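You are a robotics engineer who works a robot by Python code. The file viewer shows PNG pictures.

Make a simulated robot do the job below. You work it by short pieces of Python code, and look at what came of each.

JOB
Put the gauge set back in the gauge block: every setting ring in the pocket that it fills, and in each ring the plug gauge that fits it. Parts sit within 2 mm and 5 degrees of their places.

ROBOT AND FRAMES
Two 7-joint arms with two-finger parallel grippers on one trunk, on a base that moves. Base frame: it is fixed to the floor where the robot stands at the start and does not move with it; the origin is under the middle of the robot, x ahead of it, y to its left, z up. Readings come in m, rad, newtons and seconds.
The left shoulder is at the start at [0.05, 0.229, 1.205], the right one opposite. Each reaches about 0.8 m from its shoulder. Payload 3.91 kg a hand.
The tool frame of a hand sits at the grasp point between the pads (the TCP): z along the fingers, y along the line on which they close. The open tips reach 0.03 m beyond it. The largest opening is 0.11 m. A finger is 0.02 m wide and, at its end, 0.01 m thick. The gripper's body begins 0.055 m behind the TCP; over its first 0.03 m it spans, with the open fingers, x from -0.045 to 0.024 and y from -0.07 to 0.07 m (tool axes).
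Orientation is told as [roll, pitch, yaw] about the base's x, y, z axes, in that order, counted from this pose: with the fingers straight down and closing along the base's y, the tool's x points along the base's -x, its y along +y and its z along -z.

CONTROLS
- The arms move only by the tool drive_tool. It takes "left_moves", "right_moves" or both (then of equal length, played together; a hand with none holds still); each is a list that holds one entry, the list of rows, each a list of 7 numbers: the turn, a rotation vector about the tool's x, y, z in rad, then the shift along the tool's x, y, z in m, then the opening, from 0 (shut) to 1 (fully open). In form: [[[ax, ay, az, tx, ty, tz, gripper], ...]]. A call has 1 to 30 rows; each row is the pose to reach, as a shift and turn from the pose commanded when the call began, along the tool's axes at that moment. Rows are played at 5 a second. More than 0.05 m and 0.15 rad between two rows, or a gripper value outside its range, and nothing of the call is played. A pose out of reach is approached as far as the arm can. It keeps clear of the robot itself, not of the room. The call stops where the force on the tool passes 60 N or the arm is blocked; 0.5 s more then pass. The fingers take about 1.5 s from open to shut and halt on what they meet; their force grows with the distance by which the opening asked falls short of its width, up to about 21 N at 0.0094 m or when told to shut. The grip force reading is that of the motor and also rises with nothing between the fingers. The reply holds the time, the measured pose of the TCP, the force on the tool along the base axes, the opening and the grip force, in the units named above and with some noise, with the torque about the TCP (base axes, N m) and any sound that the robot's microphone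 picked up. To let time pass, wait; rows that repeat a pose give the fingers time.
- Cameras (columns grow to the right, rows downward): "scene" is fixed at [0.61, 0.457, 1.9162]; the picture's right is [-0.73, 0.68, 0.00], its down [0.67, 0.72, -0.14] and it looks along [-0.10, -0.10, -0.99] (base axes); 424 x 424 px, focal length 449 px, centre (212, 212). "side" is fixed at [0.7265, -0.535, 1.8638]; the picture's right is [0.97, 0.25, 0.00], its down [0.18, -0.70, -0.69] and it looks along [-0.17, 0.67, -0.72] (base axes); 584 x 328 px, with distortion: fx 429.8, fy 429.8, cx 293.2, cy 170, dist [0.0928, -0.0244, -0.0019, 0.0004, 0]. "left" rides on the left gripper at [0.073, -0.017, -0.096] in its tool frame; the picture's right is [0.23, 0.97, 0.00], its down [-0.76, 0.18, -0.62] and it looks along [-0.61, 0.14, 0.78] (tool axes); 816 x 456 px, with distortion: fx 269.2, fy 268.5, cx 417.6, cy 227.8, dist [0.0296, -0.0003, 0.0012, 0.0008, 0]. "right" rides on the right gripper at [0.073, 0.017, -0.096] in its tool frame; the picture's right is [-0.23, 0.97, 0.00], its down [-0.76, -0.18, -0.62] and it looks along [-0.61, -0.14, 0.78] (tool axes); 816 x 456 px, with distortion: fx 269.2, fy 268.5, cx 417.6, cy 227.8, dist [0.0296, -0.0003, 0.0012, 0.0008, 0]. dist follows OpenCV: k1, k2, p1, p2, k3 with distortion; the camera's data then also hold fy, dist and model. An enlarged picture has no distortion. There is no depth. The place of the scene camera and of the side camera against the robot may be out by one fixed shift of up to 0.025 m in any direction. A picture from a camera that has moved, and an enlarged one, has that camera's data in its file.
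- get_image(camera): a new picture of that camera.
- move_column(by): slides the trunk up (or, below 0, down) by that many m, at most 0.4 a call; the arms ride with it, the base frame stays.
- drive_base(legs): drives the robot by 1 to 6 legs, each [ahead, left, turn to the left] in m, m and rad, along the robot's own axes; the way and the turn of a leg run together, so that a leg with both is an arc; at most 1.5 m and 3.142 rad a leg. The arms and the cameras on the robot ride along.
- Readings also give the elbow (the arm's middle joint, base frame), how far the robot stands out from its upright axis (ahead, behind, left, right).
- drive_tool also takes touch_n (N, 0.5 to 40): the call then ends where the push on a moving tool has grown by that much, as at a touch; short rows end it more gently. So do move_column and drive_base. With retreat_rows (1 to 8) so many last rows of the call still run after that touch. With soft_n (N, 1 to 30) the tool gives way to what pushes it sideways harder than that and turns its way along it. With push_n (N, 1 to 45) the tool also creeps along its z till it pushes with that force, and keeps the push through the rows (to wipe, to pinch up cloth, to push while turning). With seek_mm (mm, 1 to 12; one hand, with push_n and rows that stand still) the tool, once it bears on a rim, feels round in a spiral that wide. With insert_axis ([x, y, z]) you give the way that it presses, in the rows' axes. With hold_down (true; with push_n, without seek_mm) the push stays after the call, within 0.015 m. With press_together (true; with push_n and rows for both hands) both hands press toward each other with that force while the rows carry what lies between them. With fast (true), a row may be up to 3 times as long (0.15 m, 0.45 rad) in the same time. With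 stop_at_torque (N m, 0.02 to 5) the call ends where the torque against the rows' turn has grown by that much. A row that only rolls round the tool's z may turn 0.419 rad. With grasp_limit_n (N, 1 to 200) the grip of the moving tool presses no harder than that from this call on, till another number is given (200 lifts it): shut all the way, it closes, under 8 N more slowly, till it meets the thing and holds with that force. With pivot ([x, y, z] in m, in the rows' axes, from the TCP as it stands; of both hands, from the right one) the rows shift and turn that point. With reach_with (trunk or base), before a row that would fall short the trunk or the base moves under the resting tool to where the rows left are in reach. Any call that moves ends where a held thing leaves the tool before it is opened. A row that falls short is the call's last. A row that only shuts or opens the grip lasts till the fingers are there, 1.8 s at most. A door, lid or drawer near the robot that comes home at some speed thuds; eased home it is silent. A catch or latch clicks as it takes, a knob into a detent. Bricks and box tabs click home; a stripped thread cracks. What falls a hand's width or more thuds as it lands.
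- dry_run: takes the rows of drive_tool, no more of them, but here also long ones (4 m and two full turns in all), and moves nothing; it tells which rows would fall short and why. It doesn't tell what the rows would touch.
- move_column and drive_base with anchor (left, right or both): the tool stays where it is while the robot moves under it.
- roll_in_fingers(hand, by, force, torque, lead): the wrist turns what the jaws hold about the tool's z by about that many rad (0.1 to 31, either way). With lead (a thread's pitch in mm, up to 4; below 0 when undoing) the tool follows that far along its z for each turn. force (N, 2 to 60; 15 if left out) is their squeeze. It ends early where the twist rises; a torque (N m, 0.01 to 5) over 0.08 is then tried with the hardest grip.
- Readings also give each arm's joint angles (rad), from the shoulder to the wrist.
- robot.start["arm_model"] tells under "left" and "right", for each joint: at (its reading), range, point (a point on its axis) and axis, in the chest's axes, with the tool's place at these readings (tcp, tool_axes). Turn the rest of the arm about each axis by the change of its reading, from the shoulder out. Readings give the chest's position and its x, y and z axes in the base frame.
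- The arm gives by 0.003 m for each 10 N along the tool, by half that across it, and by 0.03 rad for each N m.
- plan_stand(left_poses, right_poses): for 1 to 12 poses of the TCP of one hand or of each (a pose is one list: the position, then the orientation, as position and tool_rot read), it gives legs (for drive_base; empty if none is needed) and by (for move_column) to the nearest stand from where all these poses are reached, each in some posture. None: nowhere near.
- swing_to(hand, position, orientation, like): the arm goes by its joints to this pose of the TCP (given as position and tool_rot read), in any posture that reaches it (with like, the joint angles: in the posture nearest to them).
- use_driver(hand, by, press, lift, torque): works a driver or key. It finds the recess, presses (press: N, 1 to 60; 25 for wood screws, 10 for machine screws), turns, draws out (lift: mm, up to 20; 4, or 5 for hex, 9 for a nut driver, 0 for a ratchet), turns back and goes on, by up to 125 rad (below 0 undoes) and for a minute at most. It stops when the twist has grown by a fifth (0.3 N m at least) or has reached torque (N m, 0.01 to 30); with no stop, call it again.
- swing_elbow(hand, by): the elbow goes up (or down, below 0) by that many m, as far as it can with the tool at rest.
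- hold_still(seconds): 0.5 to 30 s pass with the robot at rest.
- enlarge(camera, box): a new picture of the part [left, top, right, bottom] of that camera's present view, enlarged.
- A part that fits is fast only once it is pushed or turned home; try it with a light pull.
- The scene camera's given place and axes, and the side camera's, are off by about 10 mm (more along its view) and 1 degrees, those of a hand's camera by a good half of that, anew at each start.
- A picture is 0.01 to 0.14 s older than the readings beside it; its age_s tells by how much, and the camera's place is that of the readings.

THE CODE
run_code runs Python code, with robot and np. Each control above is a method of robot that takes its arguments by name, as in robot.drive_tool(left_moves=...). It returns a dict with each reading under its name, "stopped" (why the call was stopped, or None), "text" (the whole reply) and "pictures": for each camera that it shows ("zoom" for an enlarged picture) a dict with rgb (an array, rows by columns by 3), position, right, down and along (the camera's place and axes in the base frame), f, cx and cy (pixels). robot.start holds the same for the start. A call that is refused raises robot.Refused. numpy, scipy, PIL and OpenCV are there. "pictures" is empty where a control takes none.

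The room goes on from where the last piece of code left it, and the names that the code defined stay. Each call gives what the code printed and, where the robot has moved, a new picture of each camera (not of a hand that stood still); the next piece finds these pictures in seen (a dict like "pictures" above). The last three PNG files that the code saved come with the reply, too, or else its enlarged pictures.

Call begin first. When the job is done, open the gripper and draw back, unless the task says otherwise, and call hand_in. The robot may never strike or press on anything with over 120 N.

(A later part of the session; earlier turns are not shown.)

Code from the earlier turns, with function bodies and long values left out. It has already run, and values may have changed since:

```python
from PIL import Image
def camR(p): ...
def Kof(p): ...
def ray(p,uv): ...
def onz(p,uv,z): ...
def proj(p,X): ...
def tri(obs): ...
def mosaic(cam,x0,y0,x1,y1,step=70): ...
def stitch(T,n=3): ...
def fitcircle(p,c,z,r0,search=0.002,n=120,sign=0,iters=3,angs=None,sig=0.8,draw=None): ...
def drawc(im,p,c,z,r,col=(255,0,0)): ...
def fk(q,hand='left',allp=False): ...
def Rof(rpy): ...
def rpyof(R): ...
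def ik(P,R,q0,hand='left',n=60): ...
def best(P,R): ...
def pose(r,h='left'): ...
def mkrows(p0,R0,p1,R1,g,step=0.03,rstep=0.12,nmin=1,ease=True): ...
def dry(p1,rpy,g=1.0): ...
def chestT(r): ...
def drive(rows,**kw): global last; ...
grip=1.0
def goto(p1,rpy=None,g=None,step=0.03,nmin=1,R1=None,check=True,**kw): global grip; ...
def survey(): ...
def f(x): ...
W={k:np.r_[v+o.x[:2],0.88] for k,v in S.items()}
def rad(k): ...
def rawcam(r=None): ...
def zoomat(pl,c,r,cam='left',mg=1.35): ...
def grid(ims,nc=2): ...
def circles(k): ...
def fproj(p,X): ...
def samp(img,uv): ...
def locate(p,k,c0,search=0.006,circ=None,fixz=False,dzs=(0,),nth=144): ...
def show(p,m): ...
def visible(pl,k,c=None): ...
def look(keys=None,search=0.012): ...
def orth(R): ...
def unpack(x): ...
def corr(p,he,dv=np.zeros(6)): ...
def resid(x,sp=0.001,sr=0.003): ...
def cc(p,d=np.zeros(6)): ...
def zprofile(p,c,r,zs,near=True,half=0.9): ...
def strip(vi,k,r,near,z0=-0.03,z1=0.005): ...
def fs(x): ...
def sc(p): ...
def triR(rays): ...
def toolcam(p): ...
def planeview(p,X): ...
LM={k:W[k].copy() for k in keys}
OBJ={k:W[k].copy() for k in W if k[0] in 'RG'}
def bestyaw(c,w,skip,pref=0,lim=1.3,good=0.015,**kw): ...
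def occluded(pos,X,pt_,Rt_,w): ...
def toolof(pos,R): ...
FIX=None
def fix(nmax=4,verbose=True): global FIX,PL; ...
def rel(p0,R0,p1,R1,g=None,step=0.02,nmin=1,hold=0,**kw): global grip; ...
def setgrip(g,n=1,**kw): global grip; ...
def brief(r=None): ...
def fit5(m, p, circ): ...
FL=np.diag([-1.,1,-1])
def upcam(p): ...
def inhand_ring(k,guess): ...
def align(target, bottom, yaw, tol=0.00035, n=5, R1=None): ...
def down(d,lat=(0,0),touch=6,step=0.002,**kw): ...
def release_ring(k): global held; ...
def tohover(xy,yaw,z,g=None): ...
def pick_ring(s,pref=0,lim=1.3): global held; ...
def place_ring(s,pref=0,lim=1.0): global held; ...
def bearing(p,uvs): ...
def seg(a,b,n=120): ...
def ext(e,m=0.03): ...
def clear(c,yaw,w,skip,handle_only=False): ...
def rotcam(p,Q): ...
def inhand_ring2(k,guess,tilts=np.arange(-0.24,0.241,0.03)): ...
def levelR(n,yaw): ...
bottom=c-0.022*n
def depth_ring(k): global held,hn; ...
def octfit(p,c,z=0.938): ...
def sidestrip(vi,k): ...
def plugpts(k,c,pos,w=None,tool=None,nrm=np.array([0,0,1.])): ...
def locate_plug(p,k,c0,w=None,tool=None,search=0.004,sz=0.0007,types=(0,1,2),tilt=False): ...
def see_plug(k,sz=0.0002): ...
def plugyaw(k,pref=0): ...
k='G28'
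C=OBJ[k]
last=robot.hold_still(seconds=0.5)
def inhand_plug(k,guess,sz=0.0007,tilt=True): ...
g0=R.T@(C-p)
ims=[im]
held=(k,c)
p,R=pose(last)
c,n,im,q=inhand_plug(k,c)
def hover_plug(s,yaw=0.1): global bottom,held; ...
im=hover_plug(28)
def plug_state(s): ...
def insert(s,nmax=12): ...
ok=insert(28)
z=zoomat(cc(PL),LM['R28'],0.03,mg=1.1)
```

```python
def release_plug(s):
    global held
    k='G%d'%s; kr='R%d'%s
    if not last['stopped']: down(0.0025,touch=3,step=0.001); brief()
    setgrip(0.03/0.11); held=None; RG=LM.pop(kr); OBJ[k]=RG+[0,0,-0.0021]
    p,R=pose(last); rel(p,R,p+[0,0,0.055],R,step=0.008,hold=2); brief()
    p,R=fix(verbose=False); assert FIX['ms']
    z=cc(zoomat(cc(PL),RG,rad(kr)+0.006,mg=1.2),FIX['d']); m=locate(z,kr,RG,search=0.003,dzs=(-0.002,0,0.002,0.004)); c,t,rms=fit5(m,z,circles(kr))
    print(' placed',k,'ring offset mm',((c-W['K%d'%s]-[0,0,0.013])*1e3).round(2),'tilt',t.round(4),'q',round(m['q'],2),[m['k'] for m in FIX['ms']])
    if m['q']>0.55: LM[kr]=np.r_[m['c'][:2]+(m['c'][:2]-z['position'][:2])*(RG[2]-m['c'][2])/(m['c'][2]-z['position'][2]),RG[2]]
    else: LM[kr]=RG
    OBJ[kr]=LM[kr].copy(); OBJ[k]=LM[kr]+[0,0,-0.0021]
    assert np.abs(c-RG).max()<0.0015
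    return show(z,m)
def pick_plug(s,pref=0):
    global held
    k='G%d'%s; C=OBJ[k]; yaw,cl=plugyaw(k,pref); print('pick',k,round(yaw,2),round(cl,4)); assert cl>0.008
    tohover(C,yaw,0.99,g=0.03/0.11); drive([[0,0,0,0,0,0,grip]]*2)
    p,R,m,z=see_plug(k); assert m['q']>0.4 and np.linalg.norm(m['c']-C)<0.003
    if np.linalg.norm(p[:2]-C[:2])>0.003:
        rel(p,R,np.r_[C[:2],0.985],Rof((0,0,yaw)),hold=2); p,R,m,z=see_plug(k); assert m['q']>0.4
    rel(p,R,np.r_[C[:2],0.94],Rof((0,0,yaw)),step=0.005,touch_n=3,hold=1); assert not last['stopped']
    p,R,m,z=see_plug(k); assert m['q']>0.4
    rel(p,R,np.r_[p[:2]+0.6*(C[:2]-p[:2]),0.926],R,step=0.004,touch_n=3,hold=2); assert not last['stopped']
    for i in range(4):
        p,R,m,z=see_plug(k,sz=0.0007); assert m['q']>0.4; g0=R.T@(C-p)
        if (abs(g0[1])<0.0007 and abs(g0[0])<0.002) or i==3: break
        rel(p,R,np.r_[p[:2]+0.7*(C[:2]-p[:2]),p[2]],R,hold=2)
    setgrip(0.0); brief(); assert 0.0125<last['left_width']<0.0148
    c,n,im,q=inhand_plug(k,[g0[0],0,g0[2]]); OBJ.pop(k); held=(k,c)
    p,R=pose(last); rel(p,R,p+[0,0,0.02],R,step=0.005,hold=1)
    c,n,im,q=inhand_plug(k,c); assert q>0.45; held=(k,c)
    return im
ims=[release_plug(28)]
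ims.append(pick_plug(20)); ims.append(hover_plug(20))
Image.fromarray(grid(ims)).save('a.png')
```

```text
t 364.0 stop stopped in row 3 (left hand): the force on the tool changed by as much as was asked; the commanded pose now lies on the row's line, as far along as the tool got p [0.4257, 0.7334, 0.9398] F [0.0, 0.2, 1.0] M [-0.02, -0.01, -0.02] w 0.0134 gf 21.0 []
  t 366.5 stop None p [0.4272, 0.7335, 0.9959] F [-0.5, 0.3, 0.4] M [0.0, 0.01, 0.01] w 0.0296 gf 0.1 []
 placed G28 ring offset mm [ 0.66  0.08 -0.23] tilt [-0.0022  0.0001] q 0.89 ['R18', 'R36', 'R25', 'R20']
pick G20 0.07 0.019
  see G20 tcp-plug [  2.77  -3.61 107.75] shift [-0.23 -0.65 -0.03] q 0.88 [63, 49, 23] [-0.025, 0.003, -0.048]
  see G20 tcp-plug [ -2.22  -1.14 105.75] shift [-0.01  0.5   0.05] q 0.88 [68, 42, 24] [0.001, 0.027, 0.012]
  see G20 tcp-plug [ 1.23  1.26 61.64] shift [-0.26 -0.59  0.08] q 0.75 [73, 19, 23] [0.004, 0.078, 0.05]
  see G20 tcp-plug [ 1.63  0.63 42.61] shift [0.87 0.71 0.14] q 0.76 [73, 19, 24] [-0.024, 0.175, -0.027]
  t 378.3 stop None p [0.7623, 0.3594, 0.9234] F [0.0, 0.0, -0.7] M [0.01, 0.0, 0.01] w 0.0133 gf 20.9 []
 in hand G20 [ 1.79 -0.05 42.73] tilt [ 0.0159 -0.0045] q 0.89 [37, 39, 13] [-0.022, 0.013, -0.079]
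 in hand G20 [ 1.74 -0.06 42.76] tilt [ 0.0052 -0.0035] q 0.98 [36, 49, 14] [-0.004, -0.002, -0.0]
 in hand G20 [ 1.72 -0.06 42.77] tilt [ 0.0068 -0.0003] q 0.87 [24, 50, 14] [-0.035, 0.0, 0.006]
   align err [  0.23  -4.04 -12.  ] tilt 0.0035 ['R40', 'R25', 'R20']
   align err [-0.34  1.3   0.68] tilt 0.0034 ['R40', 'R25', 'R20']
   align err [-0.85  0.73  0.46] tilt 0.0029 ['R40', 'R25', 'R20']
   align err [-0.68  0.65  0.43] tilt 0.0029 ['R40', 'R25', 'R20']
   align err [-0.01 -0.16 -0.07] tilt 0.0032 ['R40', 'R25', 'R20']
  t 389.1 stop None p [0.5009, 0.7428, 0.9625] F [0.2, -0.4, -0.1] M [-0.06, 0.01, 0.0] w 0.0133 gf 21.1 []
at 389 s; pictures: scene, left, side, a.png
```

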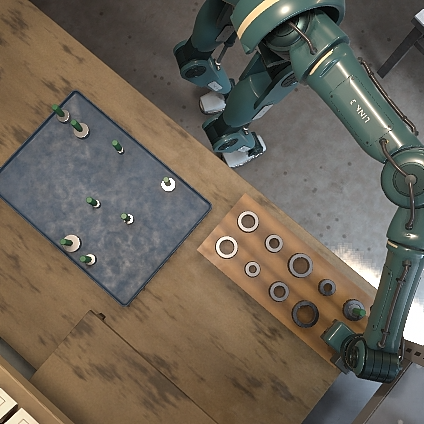

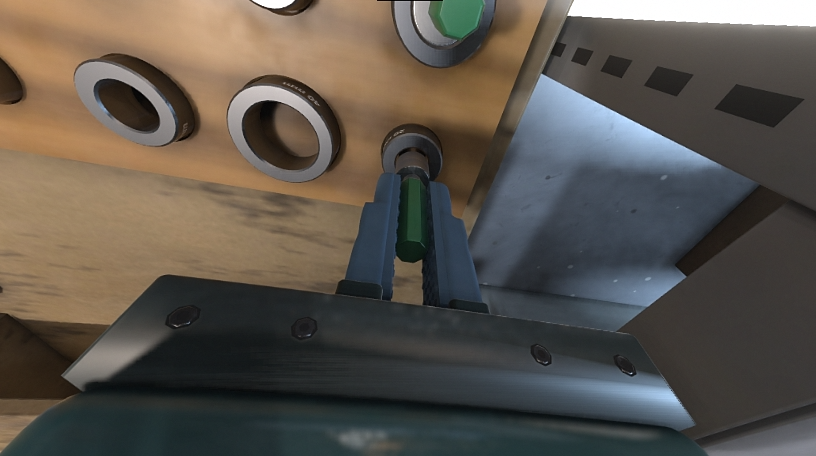

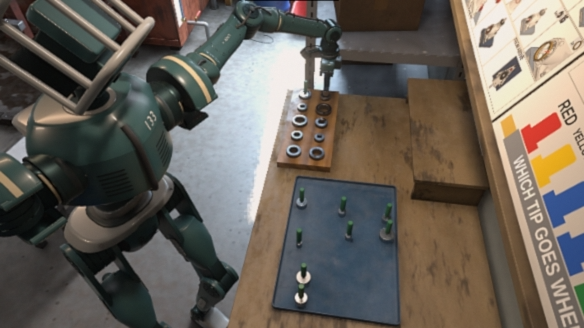

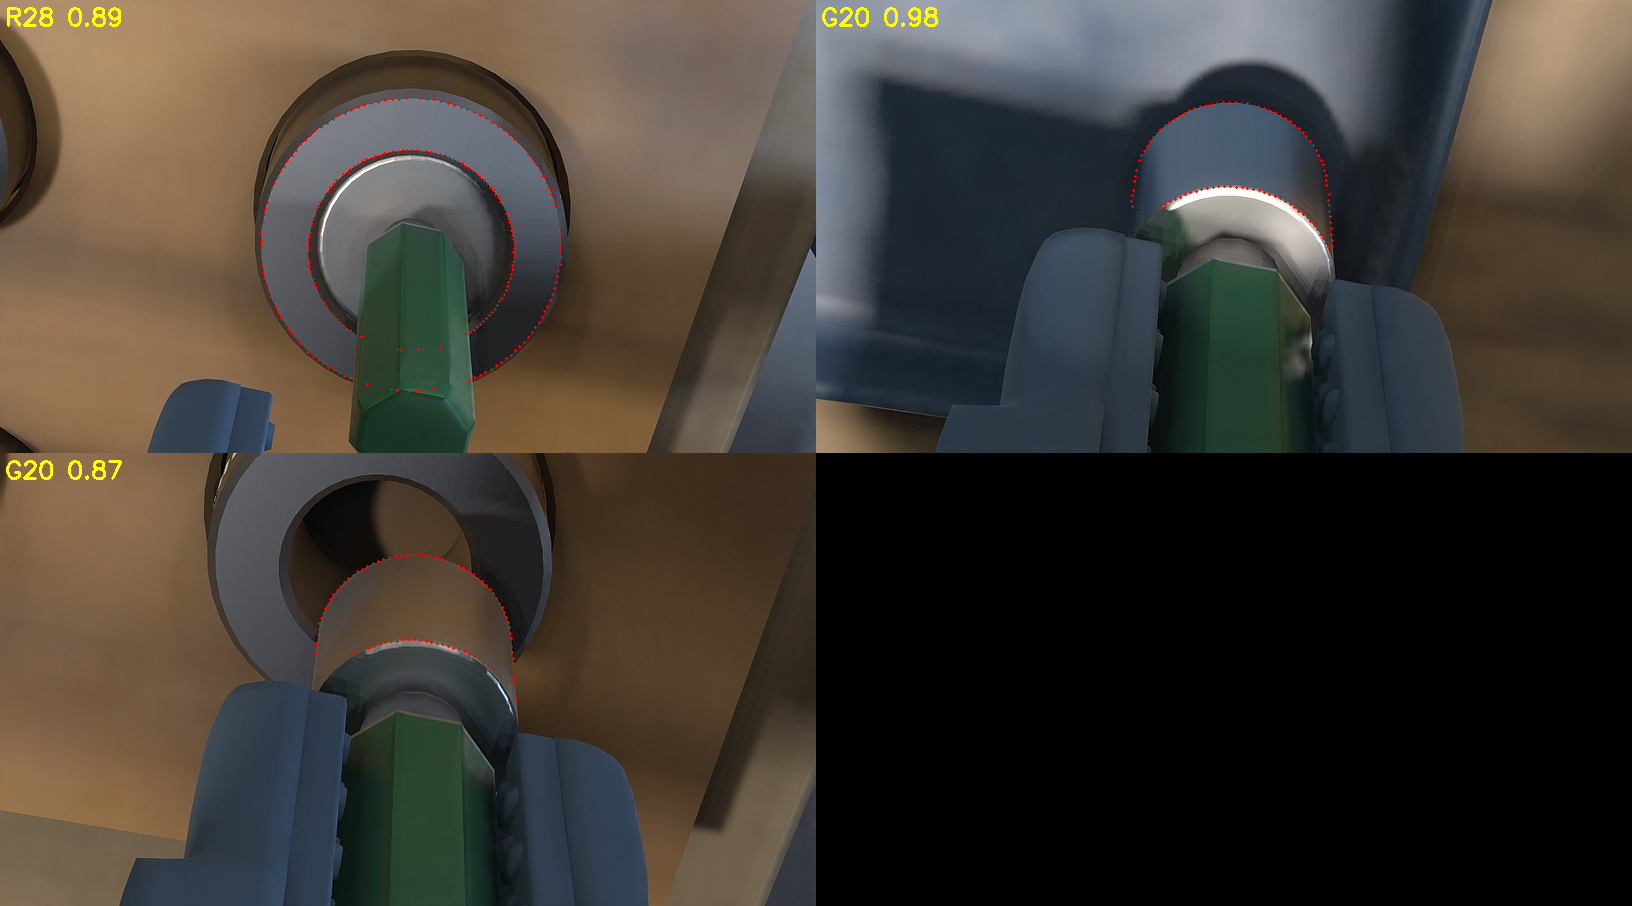

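```python
assert insert(20); ims=[release_plug(20)]
pick_plug(40,pref=-0.2); hover_plug(40); assert insert(40); ims.append(release_plug(40))
Image.fromarray(grid(ims)).save('a.png')
```

```text
bottom vs floor [ 0.03  0.16 24.05] tilt [-0.0015 -0.0028] slip [-0.03  0.15 -0.  ] 0.65 F [0.2, -0.4, -0.1] M [-0.06, 0.01, 0.0] 
  bottom vs floor [-0.47  0.47 21.24] tilt [-0.0001 -0.0023] slip [-0.04  0.16 -0.  ] 0.68 F [0.8, 0.9, -0.1] M [0.03, 0.03, 0.01] 
  bottom vs floor [-0.16  0.28 18.57] tilt [-0.0002 -0.0011] slip [-0.03  0.13 -0.  ] 0.65 F [0.3, -0.1, -0.6] M [-0.04, 0.0, 0.0] 
  bottom vs floor [ 0.32 -0.05 15.23] tilt [ 0.0003 -0.0029] slip [-0.11 -0.14  0.  ] 0.7 F [-0.4, 0.4, -0.6] M [-0.01, 0.0, -0.01] 
  bottom vs floor [0.06 0.25 9.64] tilt [ 0.0013 -0.0001] slip [-0.1  -0.14  0.  ] 0.76 F [-0.8, -1.6, -1.5] M [-0.09, 0.03, 0.01] 
  bottom vs floor [-0.09  0.26  4.6 ] tilt [-0.0007 -0.0024] slip [-0.08  0.    0.  ] 0.86 F [0.1, 0.5, -1.3] M [-0.04, -0.01, 0.01] 
  bottom vs floor [ 0.31 -0.19  0.18] tilt [ 0.0002 -0.0021] slip [-2.09  0.53 -0.  ] 0.62 F [-0.7, -0.3, 2.4] M [-0.03, -0.02, -0.02] 
  t 398.2 stop stopped in row 2 (left hand): the force on the tool changed by as much as was asked; the commanded pose now lies on the row's line, as far along as the tool got p [0.5034, 0.743, 0.9397] F [-0.1, 0.4, 0.4] M [-0.06, 0.01, 0.03] w 0.0133 gf 20.7 []
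  t 400.6 stop None p [0.5016, 0.7435, 0.994] F [-0.7, 0.2, -0.3] M [-0.04, -0.02, 0.0] w 0.0305 gf 0.1 []
 placed G20 ring offset mm [ 0.84  0.2  -0.2 ] tilt [-0.0014  0.0012] q 0.9 ['R40', 'R25']
pick G40 -0.16 0.0138
  see G40 tcp-plug [  2.94   1.01 107.37] shift [-0.92  0.33  0.05] q 0.77 [68, 50, 15] [-0.002, 0.046, 0.006]
  see G40 tcp-plug [ -0.71   0.45 105.04] shift [ 0.56 -0.99  0.03] q 0.82 [78, 49, 15] [-0.001, 0.025, -0.026]
  see G40 tcp-plug [-0.9  -1.84 57.37] shift [ 0.47  1.36 -0.15] q 0.84 [71, 34, 20] [-0.048, 0.0, -0.103]
  see G40 tcp-plug [-0.01  0.03 43.77] shift [ 0.19 -0.14 -0.42] q 0.81 [53, 29, 16] [-0.026, 0.047, -0.004]
  t 413.0 stop None p [0.788, 0.1927, 0.9259] F [-0.1, -0.5, 0.3] M [-0.03, -0.02, 0.0] w 0.0137 gf 20.9 []
 in hand G40 [-0.34 -0.07 44.1 ] tilt [0.0042 0.0011] q 0.85 [43, 37, 15] [-0.01, -0.026, -0.018]
 in hand G40 [-0.49 -0.17 44.14] tilt [ 0.0095 -0.0071] q 0.88 [32, 50, 17] [-0.019, 0.002, 0.024]
 in hand G40 [-0.42  0.03 44.17] tilt [0.001  0.0071] q 0.79 [24, 48, 16] [-0.018, 0.001, -0.009]
   align err [ -0.57  -0.91 -13.29] tilt 0.0029 ['R25', 'R16', 'R20', 'R28']
   align err [ 1.16 -0.39 -0.03] tilt 0.0032 ['R25', 'R16', 'R20', 'R28']
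   align err [-0.51  0.05 -0.56] tilt 0.0027 ['R25', 'R16', 'R20', 'R28']
   align err [-0.32 -0.09 -0.55] tilt 0.0029 ['R25', 'R16', 'R20', 'R28']
  t 423.6 stop None p [0.5093, 0.6663, 0.9646] F [-0.2, 0.8, -2.5] M [0.01, -0.04, -0.01] w 0.0137 gf 21.1 []
  bottom vs floor [ 0.32  0.09 24.56] tilt [-0.0033 -0.0002] slip [-0.01  0.21  0.  ] 0.65 F [-0.2, 0.8, -2.5] M [0.01, -0.04, -0.01] 
  bottom vs floor [-0.28 -0.34 21.33] tilt [-0.0031 -0.0005] slip [-0.01 -0.01  0.  ] 0.59 F [-0.8, 0.0, -1.7] M [0.0, 0.02, 0.01] 
  bottom vs floor [ 0.02  0.16 18.25] tilt [-0.0018  0.0011] slip [-0.03  0.2   0.  ] 0.7 F [-0.1, -0.8, -2.7] M [0.04, 0.02, 0.02] 
  bottom vs floor [-0.26  0.78 11.74] tilt [-0.0039  0.0017] slip [ 0. -0.  0.] 0.63 F [0.9, -1.4, -2.2] M [-0.07, -0.02, 0.0] 
  bottom vs floor [-0.85  0.71  6.87] tilt [-0.0032  0.0003] slip [ 0.01 -0.06 -0.  ] 0.78 F [-0.1, -0.5, -1.9] M [0.03, 0.01, 0.07] 
  bottom vs floor [-0.6   0.61  0.04] tilt [-0.0025  0.0003] slip [ 0.24  0.27 -0.  ] 0.61 F [0.6, 0.3, -2.1] M [0.0, 0.03, 0.01] 
  t 432.9 stop stopped in row 3 (left hand): the force on the tool changed by as much as was asked; the commanded pose now lies on the row's line, as far along as the tool got p [0.5079, 0.6673, 0.9402] F [-0.3, -0.7, 0.4] M [0.01, 0.06, 0.02] w 0.0137 gf 21.0 []
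  t 435.3 stop None p [0.5092, 0.6681, 0.9955] F [0.4, 0.7, -0.2] M [0.0, 0.01, 0.01] w 0.0297 gf 0.1 []
 placed G40 ring offset mm [ 0.12  0.45 -0.09] tilt [-0.0032 -0.001 ] q 0.9 ['R25', 'R16', 'R20', 'R28']
at 435 s; pictures: scene, left, side, a.png
```

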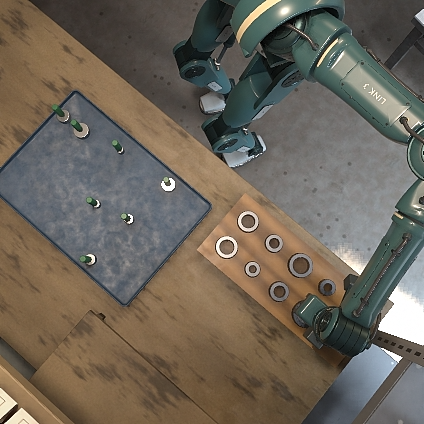

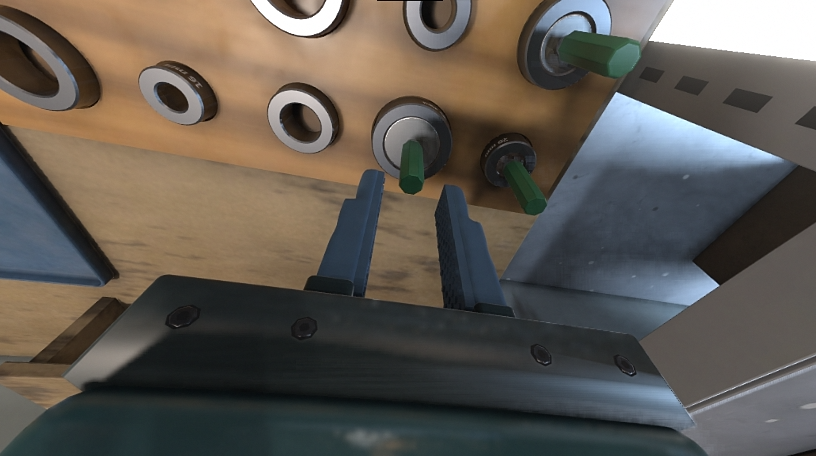

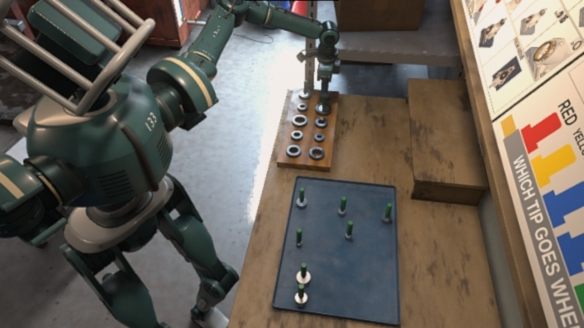

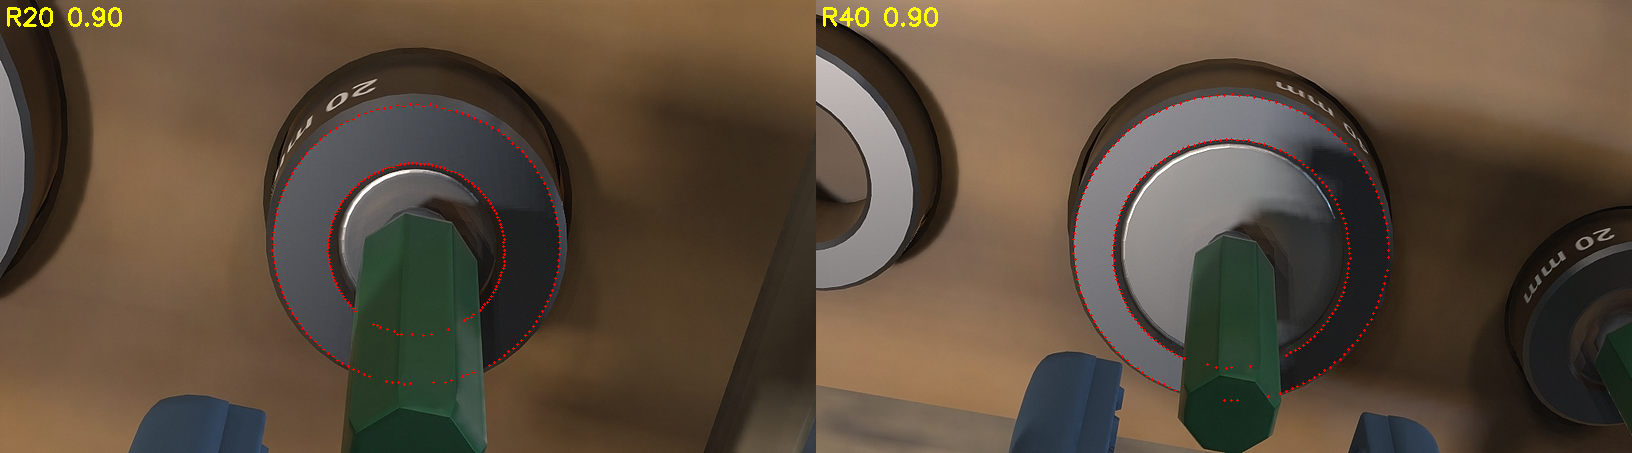

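```python
ims=[]
for s in (18,25):
    pick_plug(s); hover_plug(s); assert insert(s); ims.append(release_plug(s))
Image.fromarray(grid(ims)).save('a.png')
```

```text
pick G18 0.1 0.0406
  see G18 tcp-plug [  0.03  -1.65 107.09] shift [ 0.68 -0.84  0.01] q 0.9 [69, 38, 23] [-0.023, 0.052, -0.023]
  see G18 tcp-plug [-2.    0.43 58.4 ] shift [ 1.   -0.03  0.06] q 0.98 [68, 50, 24] [-0.046, 0.053, 0.025]
  see G18 tcp-plug [ 0.75  0.01 44.69] shift [ 0.9  -0.1  -0.08] q 0.98 [68, 50, 24] [-0.048, 0.048, -0.026]
  t 446.5 stop None p [0.6875, 0.1639, 0.9267] F [-0.3, -0.1, -0.9] M [0.01, 0.06, 0.0] w 0.0134 gf 20.8 []
 in hand G18 [ 0.4  -0.16 44.9 ] tilt [0.0035 0.0013] q 1.0 [33, 50, 12] [-0.005, -0.002, -0.027]
 in hand G18 [ 0.36 -0.16 45.  ] tilt [0.0045 0.0004] q 0.88 [25, 47, 12] [0.002, 0.001, -0.014]
 in hand G18 [ 0.36 -0.2  45.02] tilt [ 0.0034 -0.0034] q 0.91 [25, 49, 12] [-0.007, 0.002, -0.018]
   align err [  2.78  -2.75 -11.39] tilt 0.0022 ['R36', 'R22', 'R25', 'R28']
   align err [0.26 1.08 0.13] tilt 0.0028 ['R36', 'R22', 'R28', 'R25']
   align err [-1.34  1.01  0.35] tilt 0.0024 ['R36', 'R22', 'R28', 'R25']
   align err [0.95 0.31 0.54] tilt 0.0029 ['R36', 'R22', 'R28', 'R25']
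   align err [-0.57  0.29 -0.25] tilt 0.0025 ['R36', 'R22', 'R28', 'R25']
   align err [-0.52  0.25 -0.24] tilt 0.0025 ['R36', 'R22', 'R28', 'R25']
   align err [0.8  0.22 0.14] tilt 0.0032 ['R36', 'R22', 'R28', 'R25']
   align err [ 0.02  0.9  -0.29] tilt 0.0026 ['R36', 'R22', 'R28', 'R25']
   align err [ 0.55 -0.95  0.  ] tilt 0.0025 ['R36', 'R28', 'R22', 'R25']
  t 460.8 stop None p [0.4315, 0.6585, 0.9659] F [0.1, -0.2, -0.5] M [0.01, -0.01, -0.01] w 0.0134 gf 21.3 []
  bottom vs floor [-0.55  0.96 24.  ] tilt [-0.0027  0.0004] slip [-0.03 -0.02  0.  ] 0.88 F [0.1, -0.2, -0.5] M [0.01, -0.01, -0.01] 
  bottom vs floor [-0.45  0.88 21.07] tilt [-0.0026  0.0002] slip [-0.03 -0.02  0.  ] 0.88 F [-0.3, 0.1, -0.7] M [0.0, -0.02, -0.02] 
  bottom vs floor [-0.16  0.26 18.83] tilt [-0.0027  0.0012] slip [-0.03 -0.    0.  ] 0.91 F [0.4, -0.8, 0.3] M [-0.04, -0.04, 0.01] 
  bottom vs floor [-0.25  0.21 15.41] tilt [-0.0027  0.0004] slip [-0.04  0.02  0.  ] 0.91 F [-0.7, 0.2, -0.4] M [0.01, 0.01, -0.01] 
  bottom vs floor [ 0.3  -0.25  9.4 ] tilt [-0.002 -0.   ] slip [-0.03  0.03  0.  ] 0.91 F [0.1, 0.1, -0.5] M [0.0, 0.0, 0.04] 
  bottom vs floor [ 0.48 -0.63  2.85] tilt [-0.0022 -0.0007] slip [-0.01  0.06  0.  ] 0.76 F [-1.2, -0.3, -0.1] M [0.03, -0.02, -0.01] 
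  bottom vs floor [0.45 0.23 0.35] tilt [-0.0026  0.0017] slip [-0.49  0.28  0.  ] 0.79 F [-0.1, -0.5, 2.3] M [-0.02, 0.02, 0.01] 
  t 469.6 stop stopped in row 3 (left hand): the force on the tool changed by as much as was asked; the commanded pose now lies on the row's line, as far along as the tool got p [0.4324, 0.6597, 0.941] F [-0.2, -1.0, 0.9] M [-0.01, 0.04, -0.01] w 0.0134 gf 21.2 []
  t 472.1 stop None p [0.4325, 0.6559, 0.9972] F [-0.2, -0.7, 0.2] M [0.01, 0.03, -0.02] w 0.0304 gf 0.1 []
 placed G18 ring offset mm [ 0.13  0.12 -0.25] tilt [-0.0013  0.0007] q 0.88 ['R36', 'R22', 'R28', 'R16']
pick G25 0.35 0.0334
  see G25 tcp-plug [ -0.85   1.83 110.8 ] shift [-0.96  0.2   0.02] q 0.79 [59, 48, 22] [-0.016, 0.027, -0.013]
  see G25 tcp-plug [-0.23  0.66 56.94] shift [0.03 0.03 0.09] q 0.75 [75, 22, 22] [0.026, 0.033, 0.027]
  see G25 tcp-plug [ 0.5  -0.04 44.91] shift [ 0.18 -0.9   0.04] q 0.82 [87, 24, 23] [0.001, 0.002, -0.001]
  t 483.3 stop None p [0.7824, 0.2506, 0.9271] F [-0.2, 0.6, -0.2] M [0.0, 0.01, -0.01] w 0.0136 gf 20.7 []
 in hand G25 [ 0.72 -0.02 45.2 ] tilt [0.0213 0.0012] q 0.86 [43, 37, 14] [-0.023, 0.016, -0.03]
 in hand G25 [ 0.67 -0.01 45.19] tilt [ 0.0085 -0.0015] q 0.88 [31, 49, 17] [0.005, -0.0, 0.0]
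 in hand G25 [ 0.6  -0.16 45.18] tilt [ 0.0127 -0.009 ] q 0.84 [27, 49, 15] [-0.026, 0.002, 0.023]
   align err [  0.36  -0.33 -11.24] tilt 0.0027 ['R16', 'R32', 'R40', 'R18']
   align err [ 0.56 -0.1  -0.91] tilt 0.0012 ['R16', 'R32', 'R40', 'R18']
   align err [ 0.58 -0.21 -0.62] tilt 0.0008 ['R16', 'R32', 'R40', 'R18']
   align err [ 0.5  -0.06 -0.59] tilt 0.0012 ['R16', 'R32', 'R40', 'R18']
   align err [-0.26  0.52 -0.22] tilt 0.0019 ['R16', 'R32', 'R40', 'R18']
   align err [ 0.41 -0.17  0.18] tilt 0.0014 ['R16', 'R32', 'R40', 'R18']
  t 494.4 stop None p [0.5174, 0.5919, 0.9656] F [-0.4, 0.3, -1.5] M [-0.04, 0.01, 0.0] w 0.0136 gf 21.2 []
  bottom vs floor [-0.41  0.17 23.81] tilt [0.0011 0.001 ] slip [-0.09 -0.12  0.  ] 0.67 F [-0.4, 0.3, -1.5] M [-0.04, 0.01, 0.0] 
  bottom vs floor [ 0.12  0.2  19.83] tilt [0.0012 0.0007] slip [-0.25  0.65  0.  ] 0.6 F [-0.2, -0.3, -1.5] M [0.02, 0.02, -0.01] 
  bottom vs floor [ 0.01  0.13 16.98] tilt [0.0017 0.0011] slip [-0.1  -0.09  0.  ] 0.71 F [-0.2, 0.4, -0.1] M [-0.02, 0.0, -0.04] 
  bottom vs floor [ 0.14 -0.79 12.2 ] tilt [0.0018 0.0006] slip [-0.12 -0.05  0.  ] 0.83 F [-0.1, 0.7, -0.2] M [0.02, 0.01, -0.02] 
  bottom vs floor [ 0.33 -0.7   6.5 ] tilt [0.001  0.0009] slip [-0.11  0.06  0.  ] 0.86 F [-0.8, -0.7, -1.5] M [0.01, 0.03, -0.01] 
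  bottom vs floor [ 0.01 -0.74  0.17] tilt [-0.0022 -0.0023] slip [-1.87 -0.52 -0.  ] 0.62 F [0.8, 0.5, -1.0] M [0.08, -0.05, -0.01] 
  t 503.4 stop stopped in row 3 (left hand): the force on the tool changed by as much as was asked; the commanded pose now lies on the row's line, as far along as the tool got p [0.5187, 0.5915, 0.9407] F [0.9, 0.0, 0.6] M [0.03, -0.08, -0.01] w 0.0136 gf 21.0 []
  t 505.9 stop None p [0.5183, 0.5911, 0.9963] F [0.0, -1.0, -0.3] M [0.02, 0.0, -0.01] w 0.0307 gf 0.0 []
 placed G25 ring offset mm [-0.09 -0.43 -0.13] tilt [-0.0013 -0.0003] q 0.89 ['R16', 'R32', 'R40', 'R18']
at 506 s; pictures: scene, left, side, a.png
```

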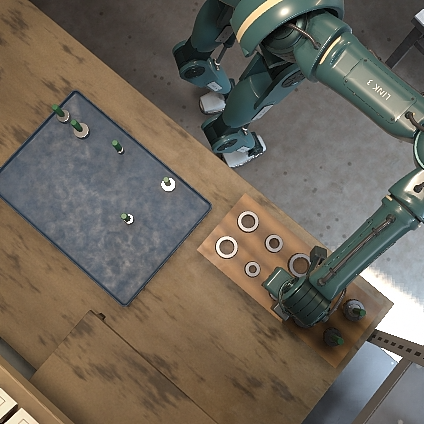

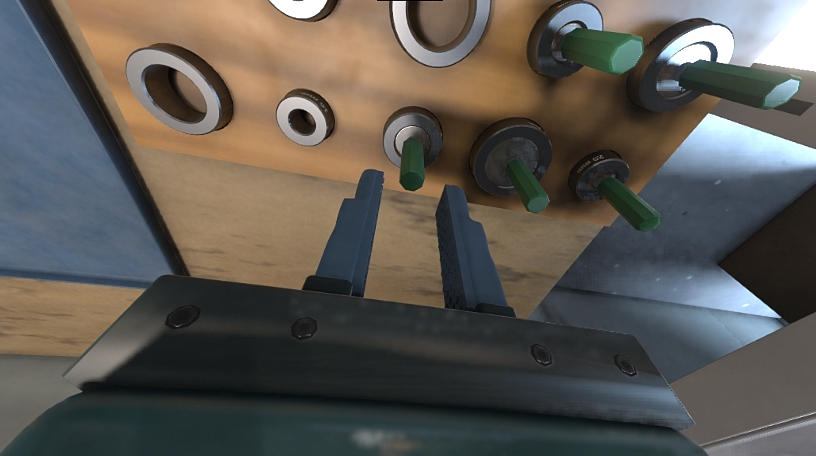

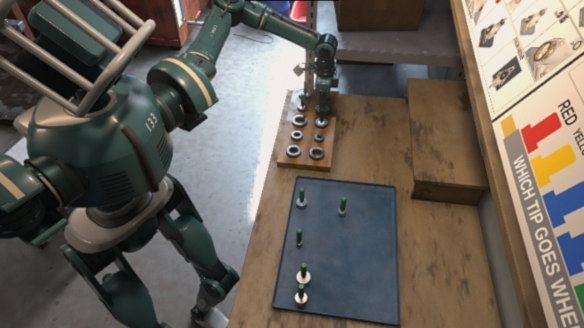

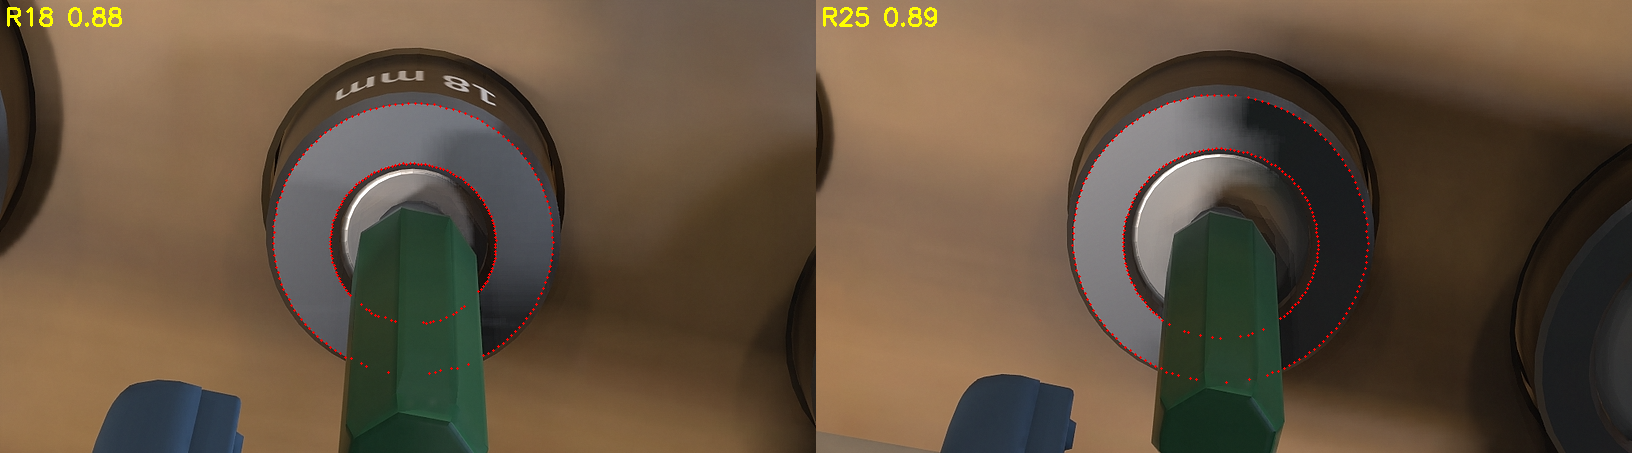

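```python
ims=[]
for s in (36,16):
    pick_plug(s,pref=-0.2); hover_plug(s); assert insert(s); ims.append(release_plug(s))
Image.fromarray(grid(ims)).save('a.png')
```

```text
pick G36 -0.4 0.0139
  see G36 tcp-plug [  1.63  -1.37 108.78] shift [-0.58 -1.01 -0.15] q 0.78 [68, 45, 21] [-0.075, 0.001, -0.052]
  see G36 tcp-plug [-0.74 -1.47 63.17] shift [-0.71 -0.2   0.17] q 0.94 [84, 49, 19] [0.025, 0.05, 0.024]
  see G36 tcp-plug [ 0.44 -0.52 43.17] shift [ 0.13  0.23 -0.09] q 0.98 [58, 50, 13] [-0.026, 0.026, -0.004]
  t 517.6 stop None p [0.5994, 0.0065, 0.9235] F [-0.3, -0.9, 0.3] M [-0.03, -0.02, 0.03] w 0.0135 gf 21.4 []
 in hand G36 [ 0.62 -0.07 43.35] tilt [ 0.0089 -0.0002] q 0.97 [46, 50, 14] [-0.003, -0.002, -0.003]
 in hand G36 [ 0.59 -0.09 43.4 ] tilt [ 0.01   -0.0019] q 0.92 [37, 50, 17] [0.0, 0.0, 0.004]
 in hand G36 [ 0.6  -0.17 43.42] tilt [ 0.0084 -0.008 ] q 0.79 [25, 48, 15] [-0.023, -0.001, 0.002]
   align err [ -1.19   2.55 -11.91] tilt 0.0041 ['R22', 'R30', 'R16', 'R18']
   align err [0.08 0.99 0.36] tilt 0.0048 ['R22', 'R30', 'R16', 'R18']
   align err [-0.66  0.14 -0.  ] tilt 0.0043 ['R22', 'R30', 'R16', 'R18']
   align err [-0.62  0.15  0.02] tilt 0.0043 ['R22', 'R30', 'R16', 'R18']
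   align err [-0.61 -1.44 -0.4 ] tilt 0.0043 ['R22', 'R30', 'R16', 'R18']
   align err [-0.04  0.71 -0.73] tilt 0.0043 ['R22', 'R30', 'R16', 'R18']
   align err [ 0.66 -0.14  0.89] tilt 0.0044 ['R22', 'R30', 'R16', 'R18']
   align err [ 0.6  -0.19  0.6 ] tilt 0.0045 ['R22', 'R30', 'R16', 'R18']
   align err [-0.28  0.36 -0.13] tilt 0.0045 ['R22', 'R30', 'R16', 'R18']
  t 532.5 stop None p [0.4435, 0.5826, 0.9644] F [-0.3, -1.2, -1.3] M [0.0, 0.01, 0.0] w 0.0134 gf 21.1 []
  bottom vs floor [ 0.28 -0.36 24.13] tilt [-0.0041  0.0022] slip [-0.06 -0.19  0.  ] 0.63 F [-0.3, -1.2, -1.3] M [0.0, 0.01, 0.0] 
  bottom vs floor [ 0.95 -0.57 21.77] tilt [-0.0036  0.0021] slip [-0.06 -0.2   0.  ] 0.63 F [0.3, -1.2, -1.9] M [-0.02, 0.0, -0.01] 
  bottom vs floor [ 0.1   0.29 19.85] tilt [-0.0036  0.0021] slip [-0.06 -0.2   0.  ] 0.63 F [-0.4, -0.6, -2.0] M [-0.05, -0.01, -0.02] 
  bottom vs floor [ 0.05  0.03 17.2 ] tilt [-0.0026  0.0031] slip [-0.06 -0.2   0.  ] 0.63 F [-0.6, -1.6, -1.2] M [-0.06, 0.08, 0.01] 
  bottom vs floor [-0.29 -0.22 10.85] tilt [-0.0041  0.0023] slip [-0.28  0.67  0.  ] 0.46 F [0.3, 0.3, -1.8] M [-0.03, 0.0, -0.01] 
  bottom vs floor [-0.01  0.03  5.57] tilt [-0.0039  0.0028] slip [-0.08  0.11  0.  ] 0.76 F [-0.4, -0.6, -1.5] M [-0.05, 0.0, 0.0] 
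  bottom vs floor [-0.43 -0.03 -0.11] tilt [-0.0046  0.0018] slip [-0.59  0.34  0.  ] 0.63 F [-0.1, -0.7, 3.0] M [-0.03, 0.01, 0.01] 
  t 542.0 stop stopped in row 3 (left hand): the force on the tool changed by as much as was asked; the commanded pose now lies on the row's line, as far along as the tool got p [0.4416, 0.5833, 0.9401] F [0.8, -0.7, 0.2] M [0.01, -0.02, 0.0] w 0.0134 gf 20.8 []
  t 544.4 stop None p [0.443, 0.5837, 0.9948] F [0.1, -0.4, 0.1] M [-0.04, 0.02, -0.01] w 0.0295 gf 0.1 []
 placed G36 ring offset mm [-0.14  0.41 -0.19] tilt [-0.0015 -0.0012] q 0.9 ['R22', 'R30', 'R16', 'R18']
pick G16 -0.33 0.0982
  see G16 tcp-plug [ -1.43   0.16 109.67] shift [-0.62 -0.78  0.01] q 0.94 [45, 50, 22] [-0.028, 0.022, 0.022]
  see G16 tcp-plug [ 1.21 -1.07 58.02] shift [-0.52 -0.62  0.04] q 0.94 [47, 50, 24] [-0.072, 0.027, 0.025]
  see G16 tcp-plug [ 0.61  0.57 44.49] shift [ 0.58 -0.59  0.35] q 0.95 [50, 50, 22] [-0.047, 0.028, -0.001]
  t 555.6 stop None p [0.5626, 0.1044, 0.9257] F [0.7, -0.4, 0.0] M [-0.03, 0.0, -0.04] w 0.0133 gf 20.7 []
 in hand G16 [ 0.39 -0.06 44.49] tilt [ 0.0126 -0.0047] q 1.0 [30, 50, 11] [0.001, 0.003, 0.021]
 in hand G16 [ 0.39 -0.09 44.45] tilt [ 0.0142 -0.0053] q 0.93 [25, 50, 12] [-0.021, 0.003, 0.026]
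 in hand G16 [ 0.46 -0.16 44.44] tilt [ 0.0108 -0.0083] q 0.97 [29, 50, 12] [-0.02, 0.001, 0.024]
   align err [  1.73   0.73 -12.52] tilt 0.0062 ['R32', 'R25', 'R16', 'R18']
   align err [ 0.2  -0.56 -0.28] tilt 0.004 ['R32', 'R25', 'R40', 'R16']
   align err [-0.15 -0.15 -1.4 ] tilt 0.0043 ['R32', 'R25', 'R40', 'R16']
  t 564.3 stop None p [0.5269, 0.5166, 0.9672] F [-0.3, -0.1, -0.5] M [0.01, -0.03, -0.01] w 0.0133 gf 20.9 []
  bottom vs floor [ 0.14  0.15 25.4 ] tilt [-0.0002  0.0044] slip [-0.06 -0.08  0.  ] 1.0 F [-0.3, -0.1, -0.5] M [0.01, -0.03, -0.01] 
  bottom vs floor [-0.57  0.84 21.92] tilt [-0.0004  0.004 ] slip [-0.07 -0.07  0.  ] 1.0 F [0.4, 0.3, 0.0] M [-0.03, 0.01, 0.0] 
  bottom vs floor [-0.69  0.17 19.53] tilt [-0.0008  0.0047] slip [-0.07 -0.07  0.  ] 1.0 F [0.2, 0.5, 0.4] M [-0.01, -0.02, -0.01] 
  bottom vs floor [-0.03 -0.14 15.31] tilt [0.0008 0.0034] slip [-0.08 -0.02  0.  ] 1.0 F [-0.5, 0.6, 0.1] M [0.02, -0.01, 0.02] 
  bottom vs floor [0.43 0.52 9.52] tilt [0.0014 0.005 ] slip [-0.08 -0.02  0.  ] 1.0 F [0.3, -0.1, 0.0] M [0.01, 0.03, 0.01] 
  bottom vs floor [-0.35  0.09  2.54] tilt [0.0006 0.0039] slip [-0.07  0.1   0.  ] 0.84 F [0.6, 0.2, -0.6] M [0.01, -0.02, 0.02] 
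  bottom vs floor [0.3  0.24 0.17] tilt [0.003  0.0029] slip [-0.21  0.22  0.  ] 1.0 F [-2.0, 0.6, 1.7] M [0.06, 0.07, -0.01] 
  t 573.1 stop stopped in row 3 (left hand): the force on the tool changed by as much as was asked; the commanded pose now lies on the row's line, as far along as the tool got p [0.5288, 0.5159, 0.9403] F [-1.0, 1.1, 1.1] M [0.07, 0.03, -0.02] w 0.0133 gf 20.9 []
  t 575.6 stop None p [0.5274, 0.5172, 0.9964] F [0.6, 0.1, 0.4] M [0.02, 0.03, -0.01] w 0.0304 gf 0.0 []
 placed G16 ring offset mm [ 0.46 -0.4  -0.12] tilt [0.0034 0.0021] q 0.83 ['R32', 'R25', 'R40', 'R18']
at 576 s; pictures: scene, left, side, a.png
```

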